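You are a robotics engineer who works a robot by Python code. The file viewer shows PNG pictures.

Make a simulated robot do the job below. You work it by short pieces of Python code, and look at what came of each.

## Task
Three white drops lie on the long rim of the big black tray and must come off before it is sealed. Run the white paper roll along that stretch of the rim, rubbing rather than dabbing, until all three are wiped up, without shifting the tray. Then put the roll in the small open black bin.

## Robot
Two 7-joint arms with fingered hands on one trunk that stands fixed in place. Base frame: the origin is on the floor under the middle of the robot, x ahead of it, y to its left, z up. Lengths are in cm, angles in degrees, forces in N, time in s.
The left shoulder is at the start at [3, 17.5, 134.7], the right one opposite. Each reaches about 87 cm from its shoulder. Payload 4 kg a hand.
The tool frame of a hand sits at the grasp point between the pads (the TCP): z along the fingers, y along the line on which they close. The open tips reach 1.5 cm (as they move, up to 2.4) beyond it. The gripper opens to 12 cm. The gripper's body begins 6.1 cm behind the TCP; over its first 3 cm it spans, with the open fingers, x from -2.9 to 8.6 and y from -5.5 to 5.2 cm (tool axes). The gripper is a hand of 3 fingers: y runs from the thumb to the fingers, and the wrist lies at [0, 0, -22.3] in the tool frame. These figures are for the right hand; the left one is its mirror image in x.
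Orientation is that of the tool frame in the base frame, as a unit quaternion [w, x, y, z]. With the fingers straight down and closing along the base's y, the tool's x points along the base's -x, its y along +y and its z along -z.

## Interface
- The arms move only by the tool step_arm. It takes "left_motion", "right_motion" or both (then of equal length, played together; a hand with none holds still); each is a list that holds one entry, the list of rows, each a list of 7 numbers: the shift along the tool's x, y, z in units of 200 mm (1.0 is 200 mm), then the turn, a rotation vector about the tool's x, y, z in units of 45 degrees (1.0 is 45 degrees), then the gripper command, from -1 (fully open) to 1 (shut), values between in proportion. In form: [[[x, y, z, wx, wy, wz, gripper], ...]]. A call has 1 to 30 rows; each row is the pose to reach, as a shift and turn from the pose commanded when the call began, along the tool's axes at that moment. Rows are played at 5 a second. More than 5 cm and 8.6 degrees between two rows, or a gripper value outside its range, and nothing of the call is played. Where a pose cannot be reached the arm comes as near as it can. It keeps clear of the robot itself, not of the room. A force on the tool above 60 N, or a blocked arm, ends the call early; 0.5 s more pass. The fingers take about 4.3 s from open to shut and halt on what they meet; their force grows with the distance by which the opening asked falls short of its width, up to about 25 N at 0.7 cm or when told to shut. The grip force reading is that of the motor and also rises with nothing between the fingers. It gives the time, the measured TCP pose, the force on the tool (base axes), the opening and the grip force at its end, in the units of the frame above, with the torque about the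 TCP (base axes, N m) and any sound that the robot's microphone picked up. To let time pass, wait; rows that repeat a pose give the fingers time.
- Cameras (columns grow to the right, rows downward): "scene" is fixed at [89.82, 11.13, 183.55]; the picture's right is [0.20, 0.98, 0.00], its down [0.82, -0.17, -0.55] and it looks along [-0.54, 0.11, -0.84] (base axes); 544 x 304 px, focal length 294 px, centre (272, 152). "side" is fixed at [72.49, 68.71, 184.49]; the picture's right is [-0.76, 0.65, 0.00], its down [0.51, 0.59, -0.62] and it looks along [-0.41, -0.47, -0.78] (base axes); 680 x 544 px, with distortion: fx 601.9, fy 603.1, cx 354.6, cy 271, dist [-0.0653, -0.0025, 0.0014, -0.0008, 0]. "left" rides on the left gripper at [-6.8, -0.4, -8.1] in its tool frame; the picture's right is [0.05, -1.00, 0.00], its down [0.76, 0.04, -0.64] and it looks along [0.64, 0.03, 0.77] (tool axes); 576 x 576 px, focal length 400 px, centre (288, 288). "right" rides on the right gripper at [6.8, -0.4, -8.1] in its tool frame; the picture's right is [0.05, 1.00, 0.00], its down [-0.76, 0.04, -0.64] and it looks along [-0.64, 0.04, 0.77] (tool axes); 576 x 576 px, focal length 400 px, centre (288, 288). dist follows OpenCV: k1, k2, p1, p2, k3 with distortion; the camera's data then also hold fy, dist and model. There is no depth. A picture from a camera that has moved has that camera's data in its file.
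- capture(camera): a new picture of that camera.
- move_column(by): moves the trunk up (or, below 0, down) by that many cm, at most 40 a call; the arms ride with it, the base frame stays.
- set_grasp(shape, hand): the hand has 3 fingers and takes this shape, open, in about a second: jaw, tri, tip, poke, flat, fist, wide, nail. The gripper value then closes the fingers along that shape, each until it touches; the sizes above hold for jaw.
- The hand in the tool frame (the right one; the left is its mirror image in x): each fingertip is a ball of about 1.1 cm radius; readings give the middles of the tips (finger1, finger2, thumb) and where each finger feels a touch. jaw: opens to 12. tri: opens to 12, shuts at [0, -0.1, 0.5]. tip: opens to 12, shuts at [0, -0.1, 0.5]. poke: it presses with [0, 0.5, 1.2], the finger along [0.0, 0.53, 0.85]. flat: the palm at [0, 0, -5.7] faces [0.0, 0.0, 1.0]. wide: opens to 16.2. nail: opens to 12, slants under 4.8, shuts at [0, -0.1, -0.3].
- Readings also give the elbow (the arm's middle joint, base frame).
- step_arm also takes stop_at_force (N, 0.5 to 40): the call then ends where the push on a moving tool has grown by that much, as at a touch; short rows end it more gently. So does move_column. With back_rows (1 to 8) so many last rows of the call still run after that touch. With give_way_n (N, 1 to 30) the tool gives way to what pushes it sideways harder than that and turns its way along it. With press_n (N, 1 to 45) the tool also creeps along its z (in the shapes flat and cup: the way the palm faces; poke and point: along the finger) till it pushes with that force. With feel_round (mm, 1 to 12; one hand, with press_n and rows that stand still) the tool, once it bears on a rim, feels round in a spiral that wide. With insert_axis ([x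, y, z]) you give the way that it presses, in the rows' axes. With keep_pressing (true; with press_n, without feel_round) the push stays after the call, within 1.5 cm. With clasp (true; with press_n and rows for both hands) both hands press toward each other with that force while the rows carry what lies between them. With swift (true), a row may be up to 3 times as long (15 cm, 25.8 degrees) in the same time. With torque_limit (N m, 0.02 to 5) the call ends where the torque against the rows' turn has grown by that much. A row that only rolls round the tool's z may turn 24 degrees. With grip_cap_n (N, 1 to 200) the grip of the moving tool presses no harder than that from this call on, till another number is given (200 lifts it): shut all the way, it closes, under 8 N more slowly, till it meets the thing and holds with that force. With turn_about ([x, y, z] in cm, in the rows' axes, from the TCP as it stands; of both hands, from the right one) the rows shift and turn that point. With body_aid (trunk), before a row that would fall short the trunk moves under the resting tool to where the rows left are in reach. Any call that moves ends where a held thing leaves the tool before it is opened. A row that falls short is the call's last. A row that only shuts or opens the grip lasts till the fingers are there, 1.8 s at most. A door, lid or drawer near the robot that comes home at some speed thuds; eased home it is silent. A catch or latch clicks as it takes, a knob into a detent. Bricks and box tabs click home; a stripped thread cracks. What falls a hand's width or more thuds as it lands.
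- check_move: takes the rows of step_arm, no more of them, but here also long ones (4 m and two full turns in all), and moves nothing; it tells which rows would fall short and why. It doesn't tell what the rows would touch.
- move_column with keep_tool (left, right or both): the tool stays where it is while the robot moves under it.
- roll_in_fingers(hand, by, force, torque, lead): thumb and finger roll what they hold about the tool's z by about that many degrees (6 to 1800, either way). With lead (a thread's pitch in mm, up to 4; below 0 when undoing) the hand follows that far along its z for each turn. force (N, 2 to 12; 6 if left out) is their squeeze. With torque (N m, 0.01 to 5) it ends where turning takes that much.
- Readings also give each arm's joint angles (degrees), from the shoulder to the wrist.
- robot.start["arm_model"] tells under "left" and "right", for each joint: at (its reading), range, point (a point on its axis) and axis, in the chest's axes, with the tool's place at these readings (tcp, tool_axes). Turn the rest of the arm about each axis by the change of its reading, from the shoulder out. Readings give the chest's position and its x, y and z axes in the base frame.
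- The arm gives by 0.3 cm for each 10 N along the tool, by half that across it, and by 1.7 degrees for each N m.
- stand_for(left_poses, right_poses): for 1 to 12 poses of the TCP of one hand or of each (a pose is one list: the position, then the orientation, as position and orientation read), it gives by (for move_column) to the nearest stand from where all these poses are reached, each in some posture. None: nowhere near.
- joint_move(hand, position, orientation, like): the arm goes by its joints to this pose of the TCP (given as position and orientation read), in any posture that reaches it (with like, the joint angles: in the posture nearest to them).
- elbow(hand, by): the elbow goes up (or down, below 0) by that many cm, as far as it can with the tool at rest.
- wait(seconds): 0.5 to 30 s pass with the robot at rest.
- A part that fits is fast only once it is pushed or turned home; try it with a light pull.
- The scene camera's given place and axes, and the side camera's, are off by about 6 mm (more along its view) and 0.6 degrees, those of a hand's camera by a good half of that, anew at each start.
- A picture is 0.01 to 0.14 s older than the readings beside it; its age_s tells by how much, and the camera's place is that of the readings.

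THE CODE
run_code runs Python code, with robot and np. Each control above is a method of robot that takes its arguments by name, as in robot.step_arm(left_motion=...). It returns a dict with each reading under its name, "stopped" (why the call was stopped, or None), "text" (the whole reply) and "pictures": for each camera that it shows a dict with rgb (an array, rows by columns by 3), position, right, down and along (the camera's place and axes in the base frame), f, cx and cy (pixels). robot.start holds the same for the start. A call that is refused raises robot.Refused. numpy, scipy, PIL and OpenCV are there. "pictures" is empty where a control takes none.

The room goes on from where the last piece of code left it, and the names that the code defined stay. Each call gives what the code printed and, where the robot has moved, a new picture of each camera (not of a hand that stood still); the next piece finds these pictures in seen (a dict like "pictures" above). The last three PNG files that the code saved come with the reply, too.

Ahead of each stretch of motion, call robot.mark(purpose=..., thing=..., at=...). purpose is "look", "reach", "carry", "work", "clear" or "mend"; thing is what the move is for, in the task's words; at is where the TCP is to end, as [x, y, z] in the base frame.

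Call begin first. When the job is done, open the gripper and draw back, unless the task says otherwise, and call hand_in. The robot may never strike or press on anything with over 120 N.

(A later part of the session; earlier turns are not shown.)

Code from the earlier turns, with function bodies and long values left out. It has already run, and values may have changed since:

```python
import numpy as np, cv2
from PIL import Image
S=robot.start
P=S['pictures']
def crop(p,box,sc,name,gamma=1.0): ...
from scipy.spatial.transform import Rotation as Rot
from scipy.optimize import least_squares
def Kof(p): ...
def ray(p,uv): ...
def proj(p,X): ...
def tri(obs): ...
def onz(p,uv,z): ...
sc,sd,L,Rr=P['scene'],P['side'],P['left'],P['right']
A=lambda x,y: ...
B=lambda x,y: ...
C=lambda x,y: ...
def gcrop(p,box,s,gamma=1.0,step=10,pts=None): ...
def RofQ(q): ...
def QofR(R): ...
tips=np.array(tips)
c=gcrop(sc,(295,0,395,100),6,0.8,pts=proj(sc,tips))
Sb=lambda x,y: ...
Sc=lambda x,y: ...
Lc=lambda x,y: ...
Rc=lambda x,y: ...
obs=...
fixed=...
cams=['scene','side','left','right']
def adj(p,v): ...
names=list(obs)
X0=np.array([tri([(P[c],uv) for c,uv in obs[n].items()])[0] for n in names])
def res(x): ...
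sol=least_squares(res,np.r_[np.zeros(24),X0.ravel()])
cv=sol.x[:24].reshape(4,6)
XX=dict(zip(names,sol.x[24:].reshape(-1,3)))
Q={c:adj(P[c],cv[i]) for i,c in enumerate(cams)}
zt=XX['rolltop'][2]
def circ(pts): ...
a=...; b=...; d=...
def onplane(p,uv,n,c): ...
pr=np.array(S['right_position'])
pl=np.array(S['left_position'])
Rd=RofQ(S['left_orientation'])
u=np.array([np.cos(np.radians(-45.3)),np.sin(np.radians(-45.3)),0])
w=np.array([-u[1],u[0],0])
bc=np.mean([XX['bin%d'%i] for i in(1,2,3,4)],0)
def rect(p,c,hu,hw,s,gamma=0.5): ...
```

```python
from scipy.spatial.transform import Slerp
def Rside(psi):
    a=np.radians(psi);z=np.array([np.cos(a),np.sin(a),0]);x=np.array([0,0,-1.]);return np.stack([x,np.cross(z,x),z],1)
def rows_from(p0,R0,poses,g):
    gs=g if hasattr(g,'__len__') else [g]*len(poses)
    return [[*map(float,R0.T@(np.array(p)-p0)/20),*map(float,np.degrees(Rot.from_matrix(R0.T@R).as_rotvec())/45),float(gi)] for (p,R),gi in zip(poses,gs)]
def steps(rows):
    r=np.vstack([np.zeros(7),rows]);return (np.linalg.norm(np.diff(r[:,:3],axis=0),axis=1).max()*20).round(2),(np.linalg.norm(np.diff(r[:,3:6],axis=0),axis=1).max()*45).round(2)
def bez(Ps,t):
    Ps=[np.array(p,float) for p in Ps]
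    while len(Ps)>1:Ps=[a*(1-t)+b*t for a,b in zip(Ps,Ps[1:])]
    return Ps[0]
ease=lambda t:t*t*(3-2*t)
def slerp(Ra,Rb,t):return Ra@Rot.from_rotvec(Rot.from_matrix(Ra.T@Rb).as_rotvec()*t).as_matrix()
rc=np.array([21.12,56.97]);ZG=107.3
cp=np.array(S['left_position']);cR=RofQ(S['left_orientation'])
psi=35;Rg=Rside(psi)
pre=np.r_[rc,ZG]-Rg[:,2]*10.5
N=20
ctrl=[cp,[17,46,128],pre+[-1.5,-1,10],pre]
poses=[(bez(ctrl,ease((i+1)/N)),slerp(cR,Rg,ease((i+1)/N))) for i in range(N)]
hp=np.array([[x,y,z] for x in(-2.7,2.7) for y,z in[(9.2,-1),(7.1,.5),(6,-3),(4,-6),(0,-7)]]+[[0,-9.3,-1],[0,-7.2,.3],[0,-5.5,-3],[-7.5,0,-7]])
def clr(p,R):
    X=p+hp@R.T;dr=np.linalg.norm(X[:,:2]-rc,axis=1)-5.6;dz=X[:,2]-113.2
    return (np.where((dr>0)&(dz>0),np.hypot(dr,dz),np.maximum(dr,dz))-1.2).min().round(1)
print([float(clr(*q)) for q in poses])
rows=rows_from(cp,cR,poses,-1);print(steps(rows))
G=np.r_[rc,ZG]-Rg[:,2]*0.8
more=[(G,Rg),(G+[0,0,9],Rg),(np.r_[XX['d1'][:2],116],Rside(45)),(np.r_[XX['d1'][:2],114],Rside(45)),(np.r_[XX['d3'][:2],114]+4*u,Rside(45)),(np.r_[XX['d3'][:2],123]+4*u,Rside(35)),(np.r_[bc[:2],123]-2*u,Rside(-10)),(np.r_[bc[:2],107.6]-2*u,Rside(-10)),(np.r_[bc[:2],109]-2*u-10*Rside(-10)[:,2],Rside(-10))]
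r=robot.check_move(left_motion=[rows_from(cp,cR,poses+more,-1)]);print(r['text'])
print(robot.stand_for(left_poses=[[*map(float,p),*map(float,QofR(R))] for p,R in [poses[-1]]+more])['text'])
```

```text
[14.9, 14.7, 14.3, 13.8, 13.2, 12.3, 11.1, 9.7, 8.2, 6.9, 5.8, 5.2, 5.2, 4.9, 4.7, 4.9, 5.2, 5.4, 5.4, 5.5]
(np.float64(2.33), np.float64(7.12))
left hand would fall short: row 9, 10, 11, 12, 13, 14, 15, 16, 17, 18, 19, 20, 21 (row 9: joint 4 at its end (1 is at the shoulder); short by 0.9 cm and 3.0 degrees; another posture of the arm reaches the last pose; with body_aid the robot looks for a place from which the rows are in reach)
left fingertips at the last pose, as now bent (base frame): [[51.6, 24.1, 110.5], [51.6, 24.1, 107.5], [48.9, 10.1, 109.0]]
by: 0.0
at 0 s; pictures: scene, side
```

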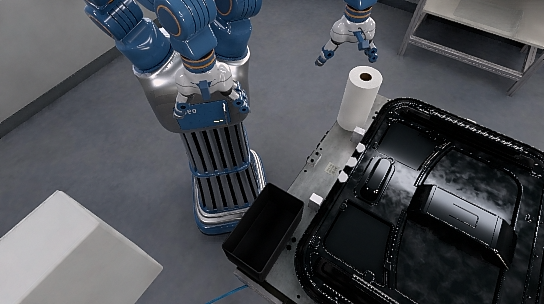

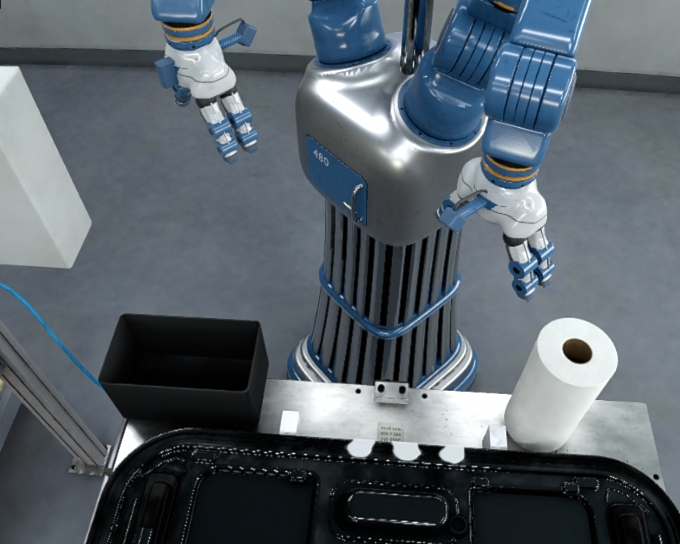

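```python
AM=S['arm_model']['left']
def fk(q,AM=AM,chest=np.array(S['chest position'])):
    R=np.eye(3);t=np.zeros(3);pts=[]
    for i in range(7):
        p=np.array(AM['point'][i]);a=np.array(AM['axis'][i]);a=a/np.linalg.norm(a)
        pts.append(R@p+t+chest)
        Ri=Rot.from_rotvec(a*np.radians(q[i]-AM['at'][i])).as_matrix()
        t=R@(p-Ri@p)+t;R=R@Ri
    return R@np.array(AM['tcp'])+t+chest,R@np.array(AM['tool_axes']).T,np.array(pts)
q0=np.array(AM['at'])
for j4 in(90,115,130,140,147):
    q=q0.copy();q[3]=j4;pts=fk(q)[2];print(j4,np.linalg.norm(pts[5]-pts[1]).round(1))
sh=np.array([3,17.5,134.6])
print([float(np.linalg.norm(p-22.3*R[:,2]-sh).round(1)) for p,R in poses+more])
lo,hi=np.array(AM['range']).T
def ik(p,R,qs):
    def f(q):
        a,b,_=fk(q);return np.r_[a-p,np.degrees(Rot.from_matrix(b@R.T).as_rotvec())*.5,(q-qs)*0.01]
    s=least_squares(f,np.clip(qs,lo+.01,hi-.01),bounds=(lo,hi));return s.x,np.abs(s.fun[:6]).max()
q=q0
for p,R in poses+more:
    q,e=ik(p,R,q);print(q.round(0),round(e,2),fk(q)[2][3].round(0))
```

```text
90 50.4
115 40.5
130 33.7
140 28.8
147 25.2
[40.2, 39.3, 37.7, 35.8, 33.5, 31.1, 28.7, 26.6, 24.9, 23.8, 23.6, 24.2, 25.5, 27.2, 29.1, 31.1, 32.8, 34.1, 35.0, 35.3, 37.9, 32.0, 33.4, 34.6, 39.1, 33.6, 36.7, 44.1, 35.9]
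[ 33.  -3.  -3. 116. -19.  57.  63.] 0.0 [  4.  30. 166.]
[ 34.  -5.  -4. 118. -19.  54.  63.] 0.0 [  3.  29. 166.]
[ 35.  -8.  -5. 121. -18.  50.  61.] 0.0 [  2.  29. 166.]
[ 35. -11.  -8. 126. -17.  44.  58.] 0.0 [  0.  28. 166.]
[ 36. -15. -12. 130. -15.  38.  54.] 0.0 [ -2.  27. 166.]
[ 34. -18. -18. 135. -12.  30.  48.] 0.01 [ -4.  26. 166.]
[ 30. -22. -29. 140.  -9.  22.  40.] 0.01 [ -6.  26. 166.]
[ 20. -26. -44. 144.  -8.  14.  34.] 0.01 [ -9.  26. 164.]
[ 10. -32. -60. 147. -11.   7.  29.] 0.22 [-14.  28. 162.]
[  1. -41. -75. 147. -16.   3.  24.] 0.87 [-18.  29. 158.]
[ -4. -52. -86. 147. -22.  -2.  20.] 1.02 [-23.  30. 152.]
[ -6. -63. -94. 147. -28.  -5.  15.] 0.63 [-26.  29. 146.]
[  -7.  -74. -100.  147.  -33.   -7.   11.] 0.0 [-29.  27. 140.]
[  -7.  -84. -105.  143.  -57.   -7.   27.] 0.09 [-30.  25. 135.]
[ -10.  -84. -113.  139.  -90.  -17.   56.] 0.06 [-29.  27. 134.]
[ -13.  -84. -119.  135.  -97.  -27.   61.] 0.01 [-29.  28. 133.]
[ -18.  -84. -125.  132.  -99.  -36.   62.] 0.0 [-28.  30. 132.]
[ -21.  -84. -129.  129. -100.  -43.   62.] 0.0 [-27.  32. 131.]
[ -24.  -84. -132.  127. -100.  -48.   63.] 0.0 [-26.  33. 130.]
[ -25.  -84. -133.  127. -100.  -49.   63.] 0.0 [-26.  33. 130.]
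[ -40.  -84. -127.  121.  -82.  -48.   54.] 0.01 [-21.  40. 128.]
[ -35.  -72. -118.  133.  -71.  -47.   52.] 0.01 [-22.  40. 135.]
[ -73.  -82. -117.  130.  -35.  -77.   16.] 0.02 [ -4.  49. 126.]
[ -74.  -84. -119.  128.  -37.  -76.   18.] 0.0 [ -3.  49. 125.]
[-110.  -84. -127.  118.  -23. -101.   19.] 0.02 [ 17.  46. 126.]
[-104.  -71. -118.  130.  -15.  -91.   17.] 0.0 [ 14.  49. 133.]
[-122.  -74. -122.  123.  -24.  -57.   20.] 0.01 [ 23.  45. 133.]
[-129.  -84. -144.  107.  -45.  -64.   40.] 0.12 [ 26.  41. 127.]
[-117.  -82. -147.  125.  -52.  -71.   32.] 0.01 [ 20.  45. 127.]
at 0 s; pictures: none, as the robot has not moved
```

```python
print({k:v for k,v in r.items() if k not in('pictures','text')})
def mkpath(psi,c1,c2,N=22,back=10.5):
    Rg=Rside(psi);pre=np.r_[rc,ZG]-Rg[:,2]*back
    ctrl=[cp,c1,pre+np.array(c2),pre]
    return [(bez(ctrl,ease((i+1)/N)),slerp(cR,Rg,ease((i+1)/N))) for i in range(N)]
for psi,c1,c2 in[(25,[30,56,126],[-3,8,14]),(25,[32,56,125],[-3,8,16]),(15,[30,55,126],[-3,5,14]),(30,[32,58,126],[-3,11,15])]:
    poses=mkpath(psi,c1,c2);Rg=Rside(psi);G=np.r_[rc,ZG]-Rg[:,2]*0.8
    more[0]=(G,Rg);more[1]=(G+[0,0,9],Rg)
    print(psi,c1,c2,steps(rows_from(cp,cR,poses,-1)))
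    print(' clr',min(clr(*q) for q in poses),'wrist',min(np.linalg.norm(p-22.3*R[:,2]-sh).round(1) for p,R in poses))
    q=q0
    for i,(p,R) in enumerate(poses+more):
        q,e=ik(p,R,q)
        if i%4==1 or i>21:print('  ',i,p.round(0),q.round(0),round(e,2),fk(q)[2][3].round(0))
    print(robot.check_move(left_motion=[rows_from(cp,cR,poses+more[:8],-1)])['text'])
```

```text
{'stopped': None, 'left hand would fall short': 'row 9, 10, 11, 12, 13, 14, 15, 16, 17, 18, 19, 20, 21 (row 9: joint 4 at its end (1 is at the shoulder); short by 0.9 cm and 3.0 degrees; another posture of the arm reaches the last pose; with body_aid the robot looks for a place from which the rows are in reach)', 'left fingertips at the last pose, as now bent (base frame)': [[51.6, 24.1, 110.5], [51.6, 24.1, 107.5], [48.9, 10.1, 109.0]]}
25 [30, 56, 126] [-3, 8, 14] (np.float64(2.51), np.float64(6.3))
 clr 3.0 wrist 33.3
   1 [ 29.  44. 129.] [ 34.  -3.  -3. 115. -19.  55.  62.] 0.0 [  4.  30. 166.]
   5 [ 28.  50. 127.] [ 38.  -5. -13. 120.  -5.  36.  43.] 0.01 [  3.  30. 166.]
   9 [ 22.  55. 124.] [ 39.  -1. -40. 129.  68.  33. -42.] 0.02 [  3.  32. 165.]
   13 [ 14.  56. 118.] [ 68.  27. -41. 130. 100.  82. -82.] 0.01 [  7.  43. 156.]
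   17 [ 11.  54. 111.] [ 85.  52. -28. 123. 105. 110. -97.] 0.0 [  4.  50. 142.]
   21 [ 12.  53. 107.] [  91.   62.  -20.  118.  105.  115. -103.] 0.0 [  1.  51. 136.]
   22 [ 20.  57. 107.] [ 83.  59. -12. 115. 117. 105. -98.] 0.0 [  6.  51. 138.]
   23 [ 20.  57. 116.] [ 82.  43. -14. 127. 115. 103. -94.] 0.0 [  6.  49. 147.]
   24 [ 39.  53. 116.] [  69.   50.   19.  130.  164.   99. -119.] 0.03 [ 14.  48. 144.]
   25 [ 39.  53. 114.] [  69.   54.   18.  128.  163.  100. -119.] 0.0 [ 15.  48. 142.]
   26 [ 51.  40. 114.] [  64.   78.   46.  118.  164.  104. -152.] 0.02 [ 20.  46. 129.]
   27 [ 51.  40. 123.] [  77.   72.   63.  130.  164.   90. -164.] 0.02 [ 14.  49. 132.]
   28 [ 60.  16. 123.] [  59.   75.   59.  123.  156.   57. -161.] 0.01 [ 22.  45. 132.]
   29 [ 60.  16. 108.] [  60.   92.   46.  107.  132.   55. -150.] 0.01 [ 22.  42. 122.]
   30 [ 50.  17. 109.] [  71.   88.   40.  125.  126.   62. -155.] 0.01 [ 16.  46. 123.]
every row is in reach
left fingertips at the last pose, as now bent (base frame): [[61.5, 22.4, 109.1], [61.5, 22.4, 106.1], [58.8, 8.3, 107.6]]
25 [32, 56, 125] [-3, 8, 16] (np.float64(2.5), np.float64(6.3))
 clr 3.2 wrist 33.2
   1 [ 29.  44. 129.] [ 34.  -3.  -3. 115. -19.  55.  62.] 0.0 [  5.  30. 166.]
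   5 [ 28.  50. 127.] [ 38.  -4. -12. 119.  -5.  36.  44.] 0.01 [  3.  30. 166.]
   9 [ 22.  55. 124.] [ 41.  -1. -37. 128.  68.  32. -40.] 0.02 [  3.  32. 165.]
   13 [ 15.  56. 118.] [ 68.  25. -39. 130.  99.  81. -82.] 0.01 [  7.  43. 156.]
   17 [ 11.  54. 111.] [ 86.  51. -27. 124. 105. 109. -97.] 0.0 [  3.  50. 142.]
   21 [ 12.  53. 107.] [  91.   62.  -20.  118.  105.  115. -103.] 0.0 [  1.  51. 136.]
   22 [ 20.  57. 107.] [ 83.  59. -12. 115. 117. 105. -98.] 0.0 [  6.  51. 138.]
   23 [ 20.  57. 116.] [ 82.  43. -14. 127. 115. 103. -94.] 0.0 [  6.  49. 147.]
   24 [ 39.  53. 116.] [  69.   50.   19.  130.  164.   99. -119.] 0.03 [ 14.  48. 144.]
   25 [ 39.  53. 114.] [  69.   54.   18.  128.  163.  100. -119.] 0.0 [ 15.  48. 142.]
   26 [ 51.  40. 114.] [  64.   78.   46.  118.  164.  104. -152.] 0.02 [ 20.  46. 129.]
   27 [ 51.  40. 123.] [  77.   72.   63.  130.  164.   90. -164.] 0.02 [ 14.  49. 132.]
   28 [ 60.  16. 123.] [  59.   75.   59.  123.  156.   57. -161.] 0.01 [ 22.  45. 132.]
   29 [ 60.  16. 108.] [  60.   92.   46.  107.  132.   55. -150.] 0.01 [ 22.  42. 122.]
   30 [ 50.  17. 109.] [  71.   88.   40.  125.  126.   62. -155.] 0.01 [ 16.  46. 123.]
every row is in reach
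left fingertips at the last pose, as now bent (base frame): [[61.5, 22.4, 109.1], [61.5, 22.4, 106.1], [58.8, 8.3, 107.6]]
15 [30, 55, 126] [-3, 5, 14] (np.float64(2.58), np.float64(6.19))
 clr 4.1 wrist 34.8
   1 [ 29.  44. 129.] [ 34.  -3.  -3. 115. -18.  55.  62.] 0.0 [  4.  30. 166.]
   5 [ 27.  49. 127.] [ 38.  -5. -14. 120.  -3.  38.  39.] 0.01 [  3.  30. 166.]
   9 [ 21.  54. 124.] [ 43.  -0. -38. 127.  63.  38. -40.] 0.02 [  3.  32. 165.]
   13 [ 14.  56. 118.] [ 72.  28. -38. 124.  91.  84. -79.] 0.0 [  6.  44. 155.]
   17 [ 11.  55. 111.] [ 88.  52. -27. 114.  96. 107. -92.] 0.0 [  2.  50. 142.]
   21 [ 11.  54. 107.] [ 92.  62. -22. 108.  97. 113. -96.] 0.0 [  1.  51. 136.]
   22 [ 20.  57. 107.] [ 83.  59. -15. 108. 107. 104. -93.] 0.0 [  6.  51. 137.]
   23 [ 20.  57. 116.] [ 81.  44. -18. 120. 105. 103. -89.] 0.0 [  6.  49. 146.]
   24 [ 39.  53. 116.] [  69.   50.   19.  130.  164.   99. -119.] 0.04 [ 14.  48. 144.]
   25 [ 39.  53. 114.] [  69.   54.   18.  128.  163.  100. -119.] 0.0 [ 15.  48. 142.]
   26 [ 51.  40. 114.] [  64.   78.   46.  118.  164.  104. -152.] 0.02 [ 20.  46. 129.]
   27 [ 51.  40. 123.] [  77.   72.   63.  130.  164.   90. -164.] 0.02 [ 14.  49. 132.]
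   28 [ 60.  16. 123.] [  59.   75.   59.  123.  156.   57. -161.] 0.01 [ 22.  45. 132.]
   29 [ 60.  16. 108.] [  60.   92.   46.  107.  132.   55. -150.] 0.01 [ 22.  42. 122.]
   30 [ 50.  17. 109.] [  71.   88.   40.  125.  126.   62. -155.] 0.01 [ 16.  46. 123.]
every row is in reach
left fingertips at the last pose, as now bent (base frame): [[61.5, 22.4, 109.1], [61.5, 22.4, 106.1], [58.8, 8.3, 107.6]]
30 [32, 58, 126] [-3, 11, 15] (np.float64(2.52), np.float64(6.38))
 clr 2.1 wrist 33.1
   1 [ 29.  44. 129.] [ 34.  -3.  -3. 115. -19.  55.  62.] 0.0 [  5.  30. 166.]
   5 [ 28.  50. 128.] [ 39.  -4. -12. 118.  -6.  37.  44.] 0.01 [  4.  30. 166.]
   9 [ 23.  56. 124.] [ 44.  -0. -33. 127.  70.  31. -40.] 0.02 [  4.  32. 165.]
   13 [ 15.  58. 118.] [ 69.  24. -37. 131. 104.  78. -82.] 0.01 [  7.  43. 157.]
   17 [ 12.  54. 111.] [ 86.  51. -25. 127. 109. 109. -99.] 0.0 [  3.  50. 142.]
   21 [ 12.  52. 107.] [  92.   63.  -16.  123.  108.  115. -107.] 0.0 [  1.  51. 135.]
   22 [ 20.  57. 107.] [  85.   59.   -8.  118.  120.  105. -101.] 0.0 [  5.  51. 138.]
   23 [ 20.  57. 116.] [ 84.  42. -10. 130. 119. 102. -98.] 0.0 [  5.  49. 147.]
   24 [ 39.  53. 116.] [  69.   50.   20.  130.  164.   99. -119.] 0.03 [ 14.  48. 144.]
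   25 [ 39.  53. 114.] [  69.   54.   18.  128.  163.  100. -119.] 0.0 [ 14.  48. 142.]
   26 [ 51.  40. 114.] [  64.   78.   46.  118.  164.  104. -152.] 0.02 [ 20.  46. 129.]
   27 [ 51.  40. 123.] [  77.   72.   63.  130.  164.   90. -164.] 0.02 [ 14.  49. 132.]
   28 [ 60.  16. 123.] [  59.   75.   59.  123.  156.   57. -161.] 0.01 [ 22.  45. 132.]
   29 [ 60.  16. 108.] [  60.   92.   46.  107.  132.   55. -150.] 0.01 [ 22.  42. 122.]
   30 [ 50.  17. 109.] [  71.   88.   40.  125.  126.   62. -155.] 0.01 [ 16.  46. 123.]
every row is in reach
left fingertips at the last pose, as now bent (base frame): [[61.5, 22.4, 109.1], [61.5, 22.4, 106.1], [58.8, 8.3, 107.6]]
at 0 s; pictures: scene, side
```

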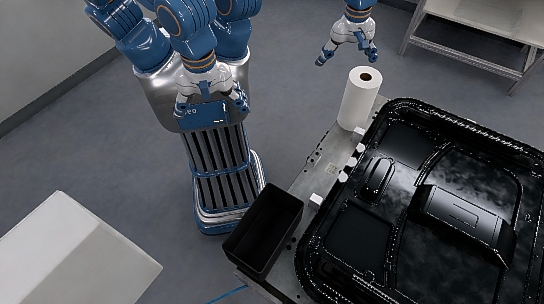

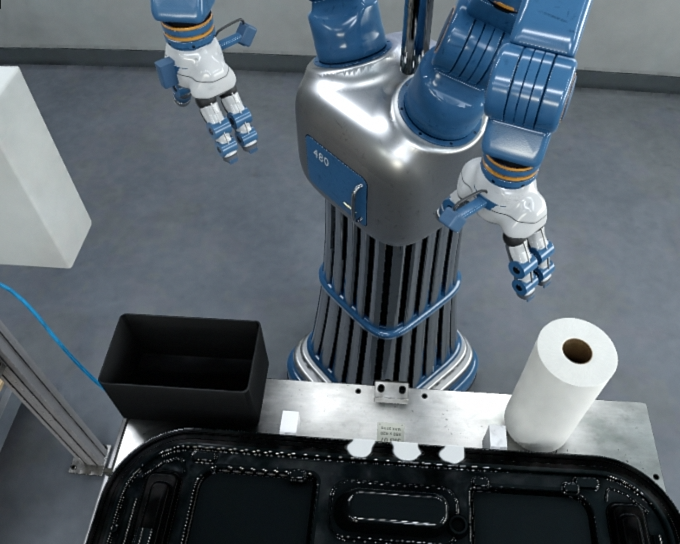

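```python
psi=20;Rg=Rside(psi);G=np.r_[rc,ZG]-Rg[:,2]*0.8
poses=mkpath(psi,[30,55.5,127.5],[-3.5,6,15.5],N=20,back=10)
more[0]=(G,Rg);more[1]=(G+[0,0,9],Rg)
print(min(clr(*q) for q in poses),min(np.linalg.norm(p-22.3*R[:,2]-sh).round(1) for p,R in poses),steps(rows_from(cp,cR,poses,-1)))
t=robot.check_move(left_motion=[rows_from(cp,cR,poses+more,-1)])['text'];print(t)
def go(poses,g,**kw):
    global cp,cR,last
    rows=rows_from(cp,cR,poses,g)
    last=robot.step_arm(left_motion=[rows],**kw)
    if last['stopped'] or 'press_n' in kw or 'give_way_n' in kw:
        cp=np.array(last['left_position']);cR=RofQ(last['left_orientation'])
    else: cp,cR=np.array(poses[-1][0],float),poses[-1][1]
    print(last['text']);return last
if t.startswith('every row'):
    robot.mark(purpose='reach',thing='white paper roll',at=[float(v) for v in G])
    print(robot.set_grasp(shape='wide',hand='left')['text'])
    go(poses,-1);print(cp,QofR(cR))
```

```text
3.8 34.0 (np.float64(2.77), np.float64(6.86))
every row is in reach
left fingertips at the last pose, as now bent (base frame): [[51.6, 24.1, 110.5], [51.6, 24.1, 107.5], [48.9, 10.1, 109.0]]
t: 0.9
left_position: [28.93, 43.49, 129.63]
left_orientation: [0.0, 0.0, 1.0, 0.0]
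left_ft_force: [0.4, 0.4, -0.1]
left_ft_torque: [-0.01, -0.01, 0.01]
left_finger_gap: 16.08
left_grasp_force: 0.1
left_shape: wide
left_fingertips: [[-1.51, 8.76, -0.59], [1.52, 8.81, -0.56], [0.03, -9.02, -1.09]]
left_joint angles: [32.9, -2.7, -2.3, 115.1, -19.6, 57.3, 63.9]
left_elbow: [4.67, 30.07, 165.68]
right_position: [44.3, 6.56, 134.33]
right_orientation: [0.0, -0.002, 1.0, 0.0]
right_ft_force: [-0.1, 0.3, -0.3]
right_ft_torque: [-0.04, -0.03, 0.02]
right_finger_gap: 12.0
right_grasp_force: 0.0
right_shape: jaw
right_fingertips: [[1.48, 7.05, 0.54], [-1.49, 6.99, 0.55], [0.01, -7.2, 0.22]]
right_joint angles: [-38.4, 36.4, -3.4, 83.7, -14.9, 72.4, -48.5]
right_elbow: [20.82, -13.04, 162.57]
trunk travel left (down, up): [-40.9, 13.1]
chest position: [-0.01, 0.04, 134.59]
chest axes: [[1.0, 0.0004, -0.0003], [-0.0004, 1.0, -0.0001], [0.0003, 0.0001, 1.0]]
t: 5.3
left_position: [11.75, 53.55, 107.16]
left_orientation: [0.696, -0.121, 0.697, 0.124]
left_ft_force: [0.2, 0.2, -0.9]
left_ft_torque: [0.0, -0.02, 0.0]
left_finger_gap: 16.15
left_grasp_force: 0.0
left_shape: wide
left_fingertips: [[-1.51, 8.89, -0.75], [1.46, 8.82, -0.67], [-0.01, -9.08, -1.24]]
left_joint angles: [97.7, 60.4, -12.6, 113.1, 97.4, 106.8, -100.8]
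left_elbow: [-1.82, 50.37, 136.55]
right_position: [44.29, 6.57, 134.32]
right_orientation: [0.0, -0.002, 1.0, 0.0]
right_ft_force: [0.0, 0.0, 0.1]
right_ft_torque: [0.0, 0.01, 0.02]
right_finger_gap: 12.0
right_grasp_force: 0.1
right_shape: jaw
right_fingertips: [[1.48, 7.05, 0.54], [-1.49, 6.99, 0.55], [0.01, -7.2, 0.22]]
right_joint angles: [-38.4, 36.5, -3.4, 83.6, -14.9, 72.4, -48.5]
right_elbow: [20.82, -13.04, 162.57]
left joints allow a turn about the tool's z of: [70.0, -270.0]
trunk travel left (down, up): [-40.9, 13.1]
chest position: [-0.06, 0.03, 134.62]
chest axes: [[1.0, 0.0002, 0.0001], [-0.0002, 1.0, 0.0], [-0.0001, 0.0, 1.0]]
[ 11.72307379  53.54979857 107.3       ] [np.float64(0.6963642403200188), np.float64(-0.12278780396897283), np.float64(0.6963642403200191), np.float64(0.12278780396897283)]
at 5 s; pictures: scene, left, side
```

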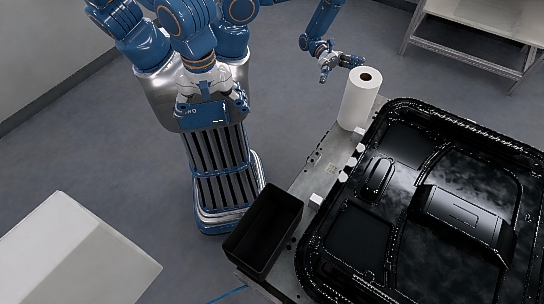

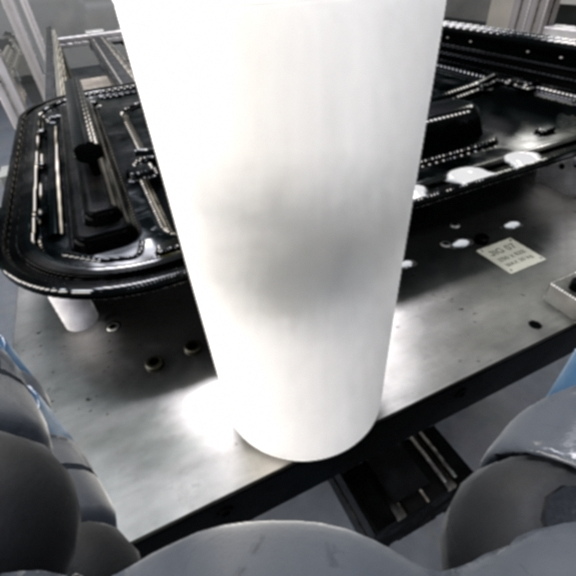

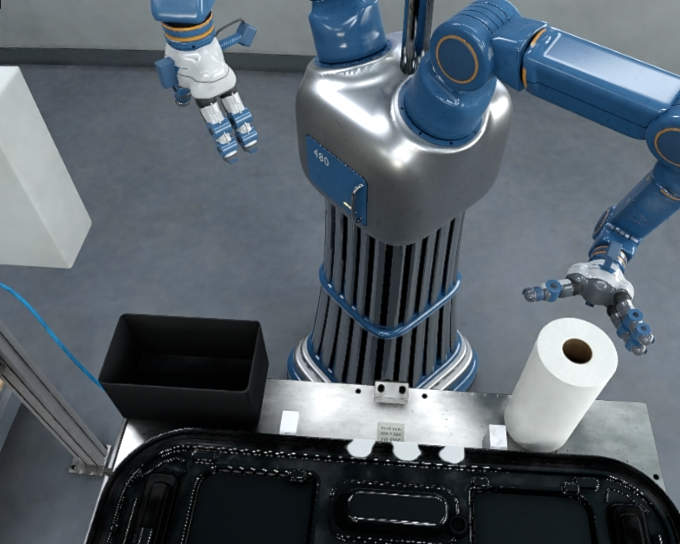

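```python
V1=dict(seen);st1=last
def cyl(c,r=5.58,z0=90,z1=113.2,ax=None):
    a=np.radians(np.arange(0,360,4));ring=np.stack([np.cos(a),np.sin(a),0*a],1)*r
    return np.vstack([ring+np.r_[c[:2],z] for z in np.linspace(z0,z1,5)])
L1=V1['left']
Image.fromarray(gcrop(L1,(0,0,576,576),2,1,50,pts=proj(L1,np.vstack([cyl(rc)]+[XX[k] for k in('d1','d2','d3','h2','b2')])))).save('a.png')
Image.fromarray(gcrop(L1,(396,110,576,340),5,0.7,10)).save('b.png')
Image.fromarray(gcrop(V1['side'],(510,240,670,400),6,0.8,10)).save('c.png')
# silhouette tangents
o=L1['position']
for uv in[(113,2),(150,140),(184,265),(215,370),(445,2),(428,120),(408,240),(390,345)]:
    d=ray(L1,uv)[1][:2];d/=np.linalg.norm(d);print(uv,np.cross(np.r_[d,0],np.r_[rc-o[:2],0])[2].round(2))
```

```text
(113, 2) -5.79
(150, 140) -5.85
(184, 265) -5.9
(215, 370) -5.82
(445, 2) 5.78
(428, 120) 5.84
(408, 240) 5.8
(390, 345) 5.72
at 5 s; pictures: a.png, b.png, c.png
```

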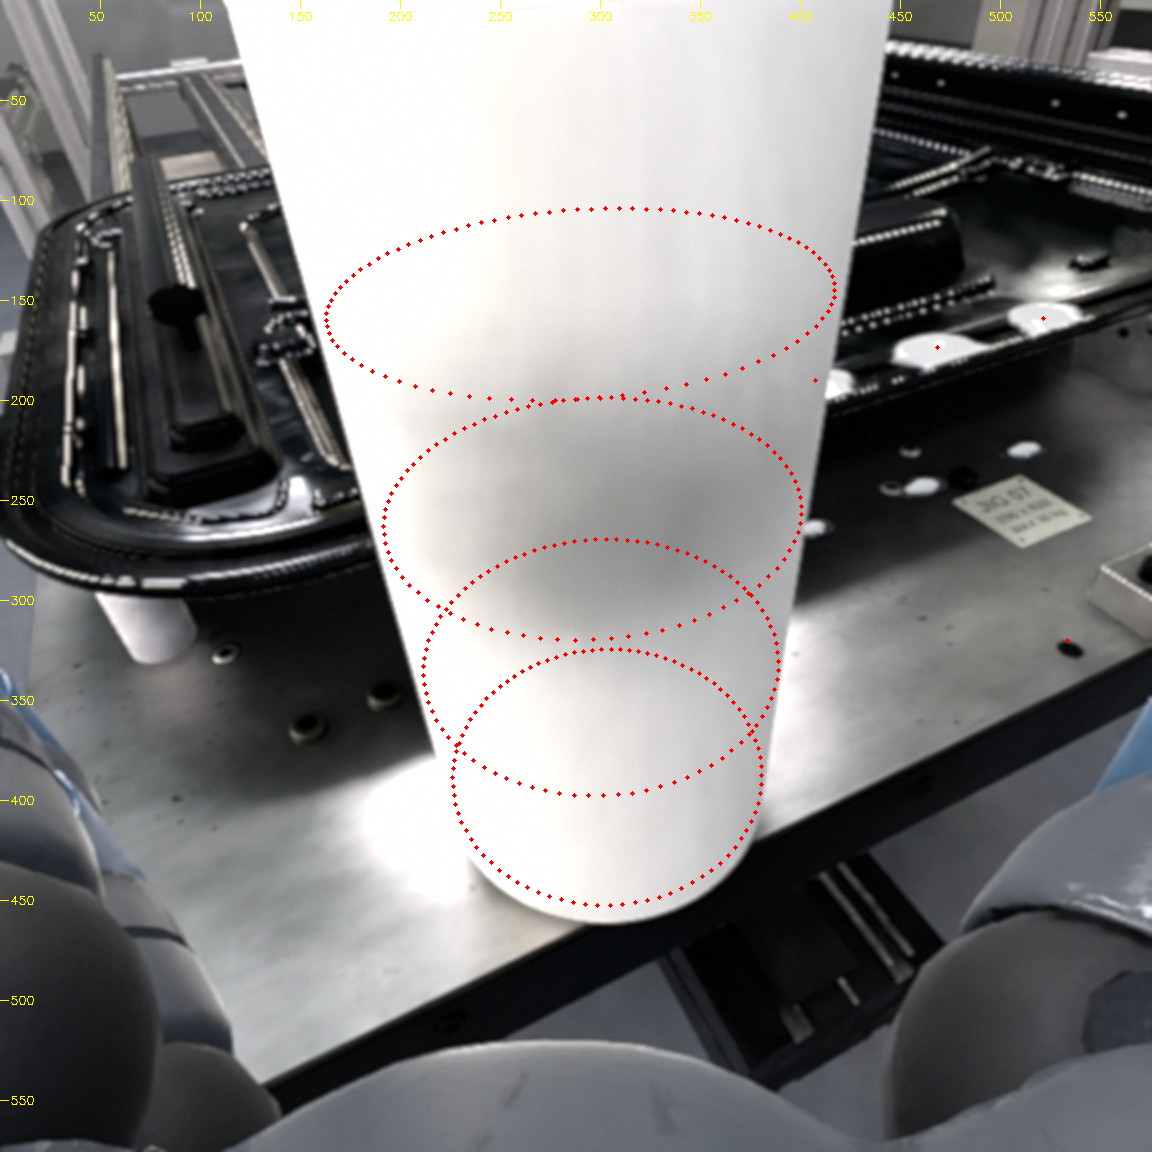

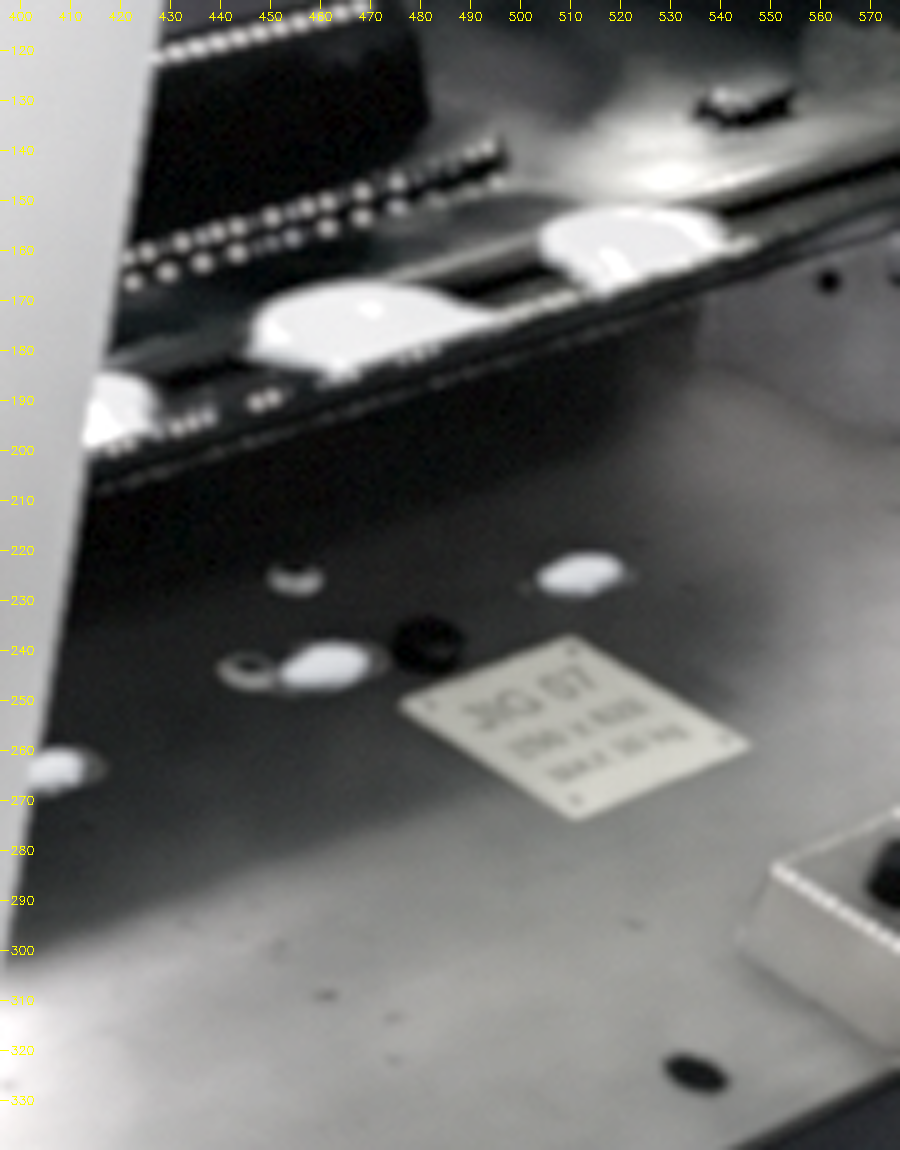

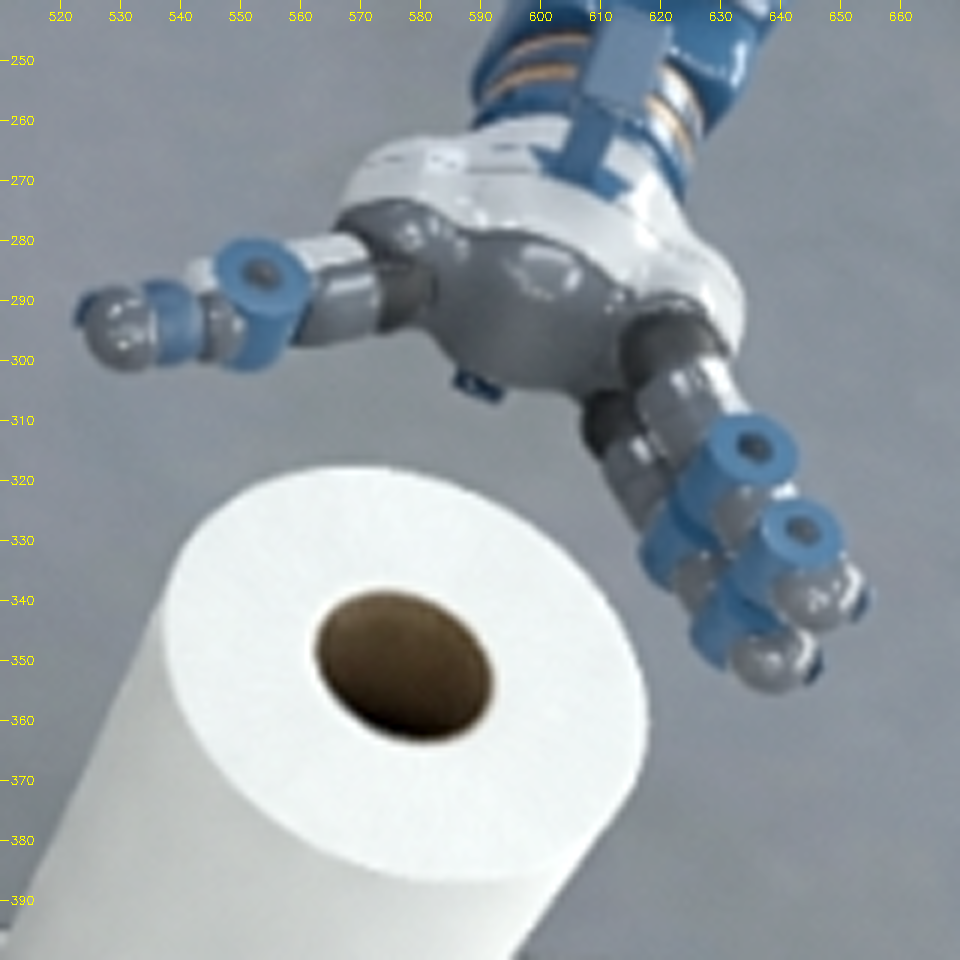

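```python
def adjh(p,v,Rt):  # offset given in the tool frame
    return adj(p,np.r_[Rt@v[:3],Rt@v[3:]])
R1=RofQ(st1['left_orientation']);tips1=np.array(st1['left_position'])+np.array(st1['left_fingertips'])@R1.T
Lb=lambda x,y:(396+x/5,110+y/5)
obs['h2']['l1']=Lb(696,1073);obs['d2']['l1']=Lb(358,326);obs['d3']['l1']=Lb(634,243)
obs['lab1']={'l1':Lb(754,745),'side':Sc(675,342),'scene':Sb(445,603)}
obs['lab2']={'l1':Lb(576,823),'side':Sc(838,352),'scene':Sb(500,519)}
fixed2=fixed+[('side',tips1[2],(530.3,294.7),1.),('side',tips1[0],(646.4,339),1.),('side',tips1[1],(639,349.2),1.)]
names=list(obs)
XX['lab1']=onz(Q['side'],obs['lab1']['side'],90);XX['lab2']=onz(Q['side'],obs['lab2']['side'],90)
def edge(p,v,u0,sgn,hw=8):
    g=p['rgb'][v,u0-hw:u0+hw+1].astype(float).mean(1);d=np.diff(g)*sgn;i=d.argmax();j=np.arange(max(i-2,0),min(i+3,len(d)));wt=np.clip(d[j],0,None)
    return (u0-hw+(j*wt).sum()/wt.sum()+1,v+.5)
sil=[edge(L1,v,u0,1) for u0,v in[(113,2),(150,140),(184,265),(205,335)]]+[edge(L1,v,u0,-1) for u0,v in[(445,2),(428,120),(408,240),(399,295)]]
topL=[Lc(*u_) for u_ in[(66,610),(100,525),(160,488),(240,476),(340,490),(450,548),(525,635),(555,740),(520,825),(450,868),(370,878),(260,858),(170,808)]]
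topS=[(510+x/6,240+y/6) for x,y in[(163,610),(210,515),(360,465),(500,500),(600,585),(650,720),(600,842),(460,882),(320,845),(215,755)]]
def camsQ(cv):
    return {'scene':adj(P['scene'],cv[0]),'side':adj(P['side'],cv[1]),'left':adjh(P['left'],cv[2],Rd),'right':adj(P['right'],cv[3]),'l1':adjh(L1,cv[2],R1)}
def res2(x):
    cv=x[:24].reshape(4,6);rad=x[24];X=x[25:].reshape(-1,3);r=[];Q=camsQ(cv)
    for i in range(4):
        s=1 if i<2 else .55
        r+=list(cv[i,:3]/(.5*s))+list(cv[i,3:]/(.45*s))
    for n,Xn in zip(names,X):
        for c,uv in obs[n].items(): r+=list((proj(Q[c],Xn)[0]-uv)/({'scene':.4,'side':.6}.get(c,1.)*(2 if n[0]=='d' else 1)))
    for c,Xn,uv,s in fixed2: r+=list((proj(Q[c],Xn)[0]-uv)/s)
    c=X[0]
    r+=[(np.linalg.norm(onz(Q['left'],uv,c[2])-c)-rad)/.12 for uv in topL]+[(np.linalg.norm(onz(Q['side'],uv,c[2])-c)-rad)/.15 for uv in topS]
    r+=[(np.linalg.norm((onz(Q['l1'],uv,X[2][2])-c)[:2])-rad)/.12 for uv in[(250,445),(305,461.5),(360,440)]]
    for uv in sil:
        o,d=ray(Q['l1'],uv);d=d[:2]/np.linalg.norm(d[:2]);e=c[:2]-o[:2];r.append((abs(d[0]*e[1]-d[1]*e[0])-rad-.03)/.08)
    return np.array(r)
sol=least_squares(res2,np.r_[np.zeros(24),5.58,np.array([XX[n] for n in names]).ravel()])
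cv=sol.x[:24].reshape(4,6);rad=sol.x[24];XX=dict(zip(names,sol.x[25:].reshape(-1,3)));Q=camsQ(cv)
print(sol.cost,len(sol.fun),rad);print(cv.round(2))
for n in names:print(n,XX[n].round(2))
p1=np.array(st1['left_position'])
for nm,uv,dz in[('th joint',(553.6,285.5),1.25),('th base',(576,287),0),('f pip',(635.8,314.5),2.7),('f dip',(643.6,328.3),2.6),('f base',(622,299),1.5),('palm',(596,292),0)]:
    print(nm,((onz(Q['side'],uv,p1[2]+dz)-p1)@R1).round(1))
```

```text
21.783796873221004 182 5.598782354800473
[[-0.24  0.17 -0.6  -0.58  0.11  0.39]
 [-0.18  0.24 -0.12  0.13  0.12  0.23]
 [ 0.14 -0.    0.24  0.08 -0.04 -0.18]
 [-0.22  0.09 -0.18  0.11  0.22  0.01]]
rolltop [ 20.83  56.8  112.99]
h1 [39.92 32.62 89.76]
h2 [31.91 40.9  89.97]
b1 [37.43 35.63 92.16]
b2 [34.85 38.19 92.08]
k1a [30.46 52.97 96.27]
k1b [28.68 54.73 96.37]
k2a [53.38 29.85 96.08]
k2b [51.55 31.65 96.05]
bin1 [ 48.46  17.64 102.53]
bin2 [ 56.97  26.55 102.32]
bin3 [ 73.53  10.49 102.38]
bin4 [ 64.83   1.68 102.56]
h3 [79.36 20.05 89.61]
d1 [38.4  52.48 96.78]
d2 [43.36 47.58 96.79]
d3 [48.32 42.67 96.81]
lab1 [41.32 39.23 90.22]
lab2 [38.09 42.38 90.07]
th joint [-1.3 -6.6 -3.7]
th base [-0.  -3.3 -6.3]
f pip [-2.7  6.3 -3.3]
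f dip [-2.6  7.9 -1.5]
f base [-1.5  3.8 -6.3]
palm [ 0.  -0.1 -6.9]
at 5 s; pictures: none, as the robot has not moved
```

```python
rc=XX['rolltop'][:2].copy()
for nm,us,uc in[('pip',(470+279/6,220+298/6),(373.3,51.7)),('dip',(470+292/6,220+406/6),(373.7,58))]:
    print(nm,((onplane(Q['side'],us,[1,0,0],pl[0]+2.7)-pl)@Rd).round(2),((tri([(Q['side'],us),(Q['scene'],uc)])[0]-pl)@Rd).round(2))
for nm,us,uc in[('pip',(160+305/6,75+345/6),(238.3,103)),('dip',(160+353/6,75+445/6),(244,109.7))]:
    print('R',nm,((tri([(Q['side'],us),(Q['scene'],uc)])[0]-pr)@Rd).round(2))
print('thumb',((onplane(Q['scene'],(329.5,54.6),[1,0,0],pl[0]+1.25)-pl)@Rd).round(2),((onplane(Q['scene'],(183.2,107.1),[1,0,0],pr[0]+1.25)-pr)@Rd).round(2))
def chain(base,pts,a):
    c,s=np.cos(a),np.sin(a);return [np.array(base)]+[np.array(base)+np.array([[c,s],[-s,c]])@(np.array(p)-base) for p in pts]
def near(ch,c):
    best=None
    for a,b in zip(ch,ch[1:]):
        t=np.clip((c-a)@(b-a)/((b-a)@(b-a)),0,1);p=a+t*(b-a)
        if best is None or np.linalg.norm(p-c)<np.linalg.norm(best-c):best=p
    return best
for zc in np.arange(0,4.1,.5):
    out=[]
    for base,pts,sg in[((3.7,-6.3),[(5.8,-3.1),(6.75,-.8),(7.1,.5)],1),((-3.3,-6.3),[(-5.4,-2.8),(-7.2,.3)],-1)]:
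        c=np.array([0,zc])
        for a in np.arange(25,-30,-.2):
            ch=chain(base,pts,np.radians(a*sg));p=near(ch,c)
            if np.linalg.norm(p-c)<6.7:break
        out.append((round(a,1),ch[-1].round(1),np.degrees(np.arctan2(zc-p[1],abs(p[0]))).round(0)))
    print(zc,*out)
```

```text
pip [-2.7   5.84 -3.01] [-2.82  5.89 -3.14]
dip [-2.7   6.8  -0.67] [-2.67  6.79 -0.75]
R pip [-2.55  5.75 -2.91]
R dip [-2.48  6.72 -0.68]
thumb [-1.25 -5.48 -2.87] [-1.25 -5.6  -3.1 ]
0.0 (np.float64(2.6), array([7.4, 0.3]), np.float64(36.0)) (np.float64(11.6), array([-8.4, -0.6]), np.float64(43.0))
0.5 (np.float64(-0.6), array([7. , 0.5]), np.float64(22.0)) (np.float64(5.4), array([-7.8, -0.1]), np.float64(36.0))
1.0 (np.float64(-2.4), array([6.8, 0.6]), np.float64(20.0)) (np.float64(1.4), array([-7.4,  0.2]), np.float64(32.0))
1.5 (np.float64(-3.6), array([6.7, 0.7]), np.float64(11.0)) (np.float64(-1.6), array([-7. ,  0.4]), np.float64(29.0))
2.0 (np.float64(-4.4), array([6.6, 0.7]), np.float64(11.0)) (np.float64(-3.8), array([-6.8,  0.5]), np.float64(26.0))
2.5 (np.float64(-5.2), array([6.5, 0.8]), np.float64(15.0)) (np.float64(-5.8), array([-6.5,  0.7]), np.float64(24.0))
3.0 (np.float64(-6.4), array([6.3, 0.8]), np.float64(19.0)) (np.float64(-7.4), array([-6.3,  0.7]), np.float64(23.0))
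3.5 (np.float64(-7.8), array([6.1, 0.9]), np.float64(23.0)) (np.float64(-9.0), array([-6.1,  0.8]), np.float64(24.0))
4.0 (np.float64(-9.4), array([5.9, 1. ]), np.float64(27.0)) (np.float64(-10.6), array([-5.9,  0.9]), np.float64(28.0))
at 5 s; pictures: none, as the robot has not moved
```

```python
G=np.r_[rc,ZG]-Rg[:,2]*1.6
gw=lambda gap:1-2*gap/16.2
N=8
poses=[(cp+(G-cp)*ease((i+1)/N),Rg) for i in range(N)]
gs=[-1]*5+[gw(15.6),gw(14.9),gw(14.1)]
poses+=[(G,Rg)]*3;gs+=[gw(12),gw(10),gw(10)]
robot.mark(purpose='reach',thing='white paper roll',at=[float(v) for v in G])
go(poses,gs);GH=gw(10)
```

```text
t: 10.9
left_position: [19.42, 56.02, 107.21]
left_orientation: [0.695, -0.121, 0.698, 0.123]
left_ft_force: [0.2, 0.6, -0.5]
left_mean force: [-0.23, 0.25, -0.12]
left_ft_torque: [-0.01, 0.02, -0.01]
left_finger_gap: 10.16
left_grasp_force: 5.1
left_shape: wide
left_fingertips: [[-1.49, 5.64, 0.61], [1.48, 6.5, 0.76], [0.03, -5.65, 0.48]]
left_touch: [[-1.55, 4.89, 1.2], -, [-0.01, -4.54, 0.74]]
left_joint angles: [96.8, 58.0, 0.1, 112.4, 103.1, 94.4, -99.9]
left_elbow: [-0.38, 50.33, 138.27]
right_position: [44.29, 6.57, 134.35]
right_orientation: [0.0, -0.002, 1.0, 0.0]
right_ft_force: [-0.2, -0.1, 0.4]
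right_mean force: [-0.17, 0.02, 0.06]
right_ft_torque: [0.0, -0.01, -0.03]
right_finger_gap: 12.0
right_grasp_force: 0.2
right_shape: jaw
right_fingertips: [[1.48, 7.05, 0.54], [-1.49, 6.99, 0.55], [0.01, -7.2, 0.22]]
right_joint angles: [-38.4, 36.5, -3.4, 83.7, -14.9, 72.4, -48.5]
right_elbow: [21.05, -12.74, 162.62]
left joints allow a turn about the tool's z of: [80.0, -270.0]
trunk travel left (down, up): [-40.9, 13.1]
chest position: [0.1, 0.01, 134.7]
chest axes: [[1.0, 0.0, -0.0002], [0.0, 1.0, -0.0001], [0.0002, 0.0001, 1.0]]
at 11 s; pictures: scene, left, side
```

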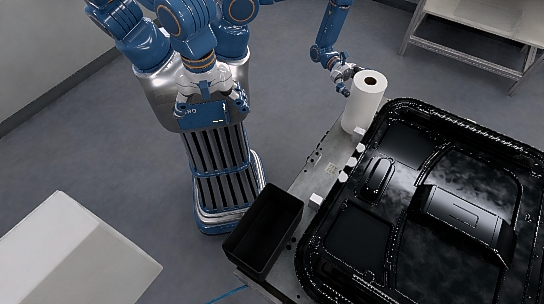

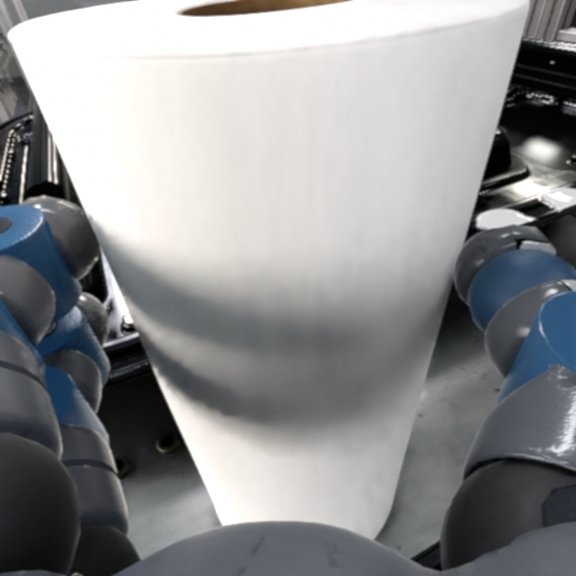

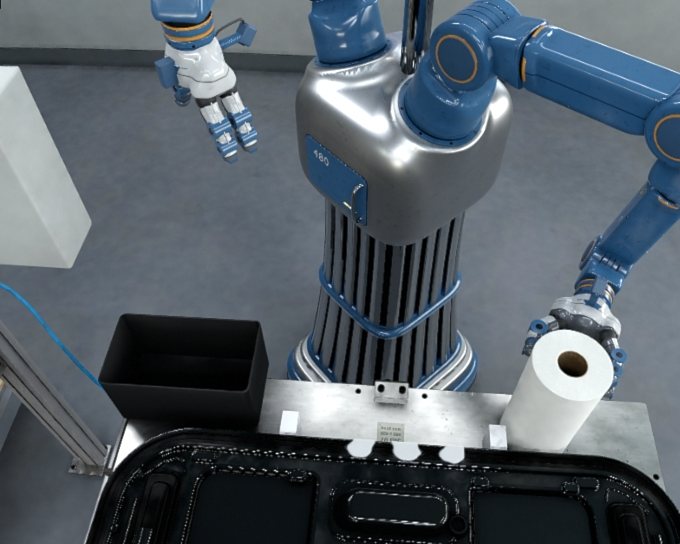

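```python
V2=dict(seen);st2=last
def camsNow(V,st):
    o={'scene':adj(V['scene'],cv[0]),'side':adj(V['side'],cv[1])}
    if 'left' in V:o['left']=adjh(V['left'],cv[2],RofQ(st['left_orientation']))
    if 'right' in V:o['right']=adj(V['right'],cv[3])
    return o
W=camsNow(V2,st2)
print(tri([(W['side'],(572.8,363.7)),(W['scene'],(370.3,80.5))]))
R2=RofQ(st2['left_orientation']);p2=np.array(st2['left_position']);tips2=p2+np.array(st2['left_fingertips'])@R2.T
Image.fromarray(gcrop(W['side'],(480,280,660,470),6,0.9,10,pts=proj(W['side'],np.vstack([tips2,cyl(rc,5.6,89.9,113)[:90]])))).save('a.png')
Image.fromarray(gcrop(W['scene'],(305,40,405,145),10,0.9,10,pts=proj(W['scene'],np.vstack([tips2,cyl(rc,5.6,89.9,113)[:90]])))).save('b.png')
Image.fromarray(gcrop(W['left'],(0,0,576,576),2,1,50,pts=proj(W['left'],tips2))).save('c.png')
```

```text
(array([ 23.06,  57.6 , 113.15]), [array([ 0.2, -0.3]), array([0.1, 0.1])])
at 11 s; pictures: a.png, b.png, c.png
```

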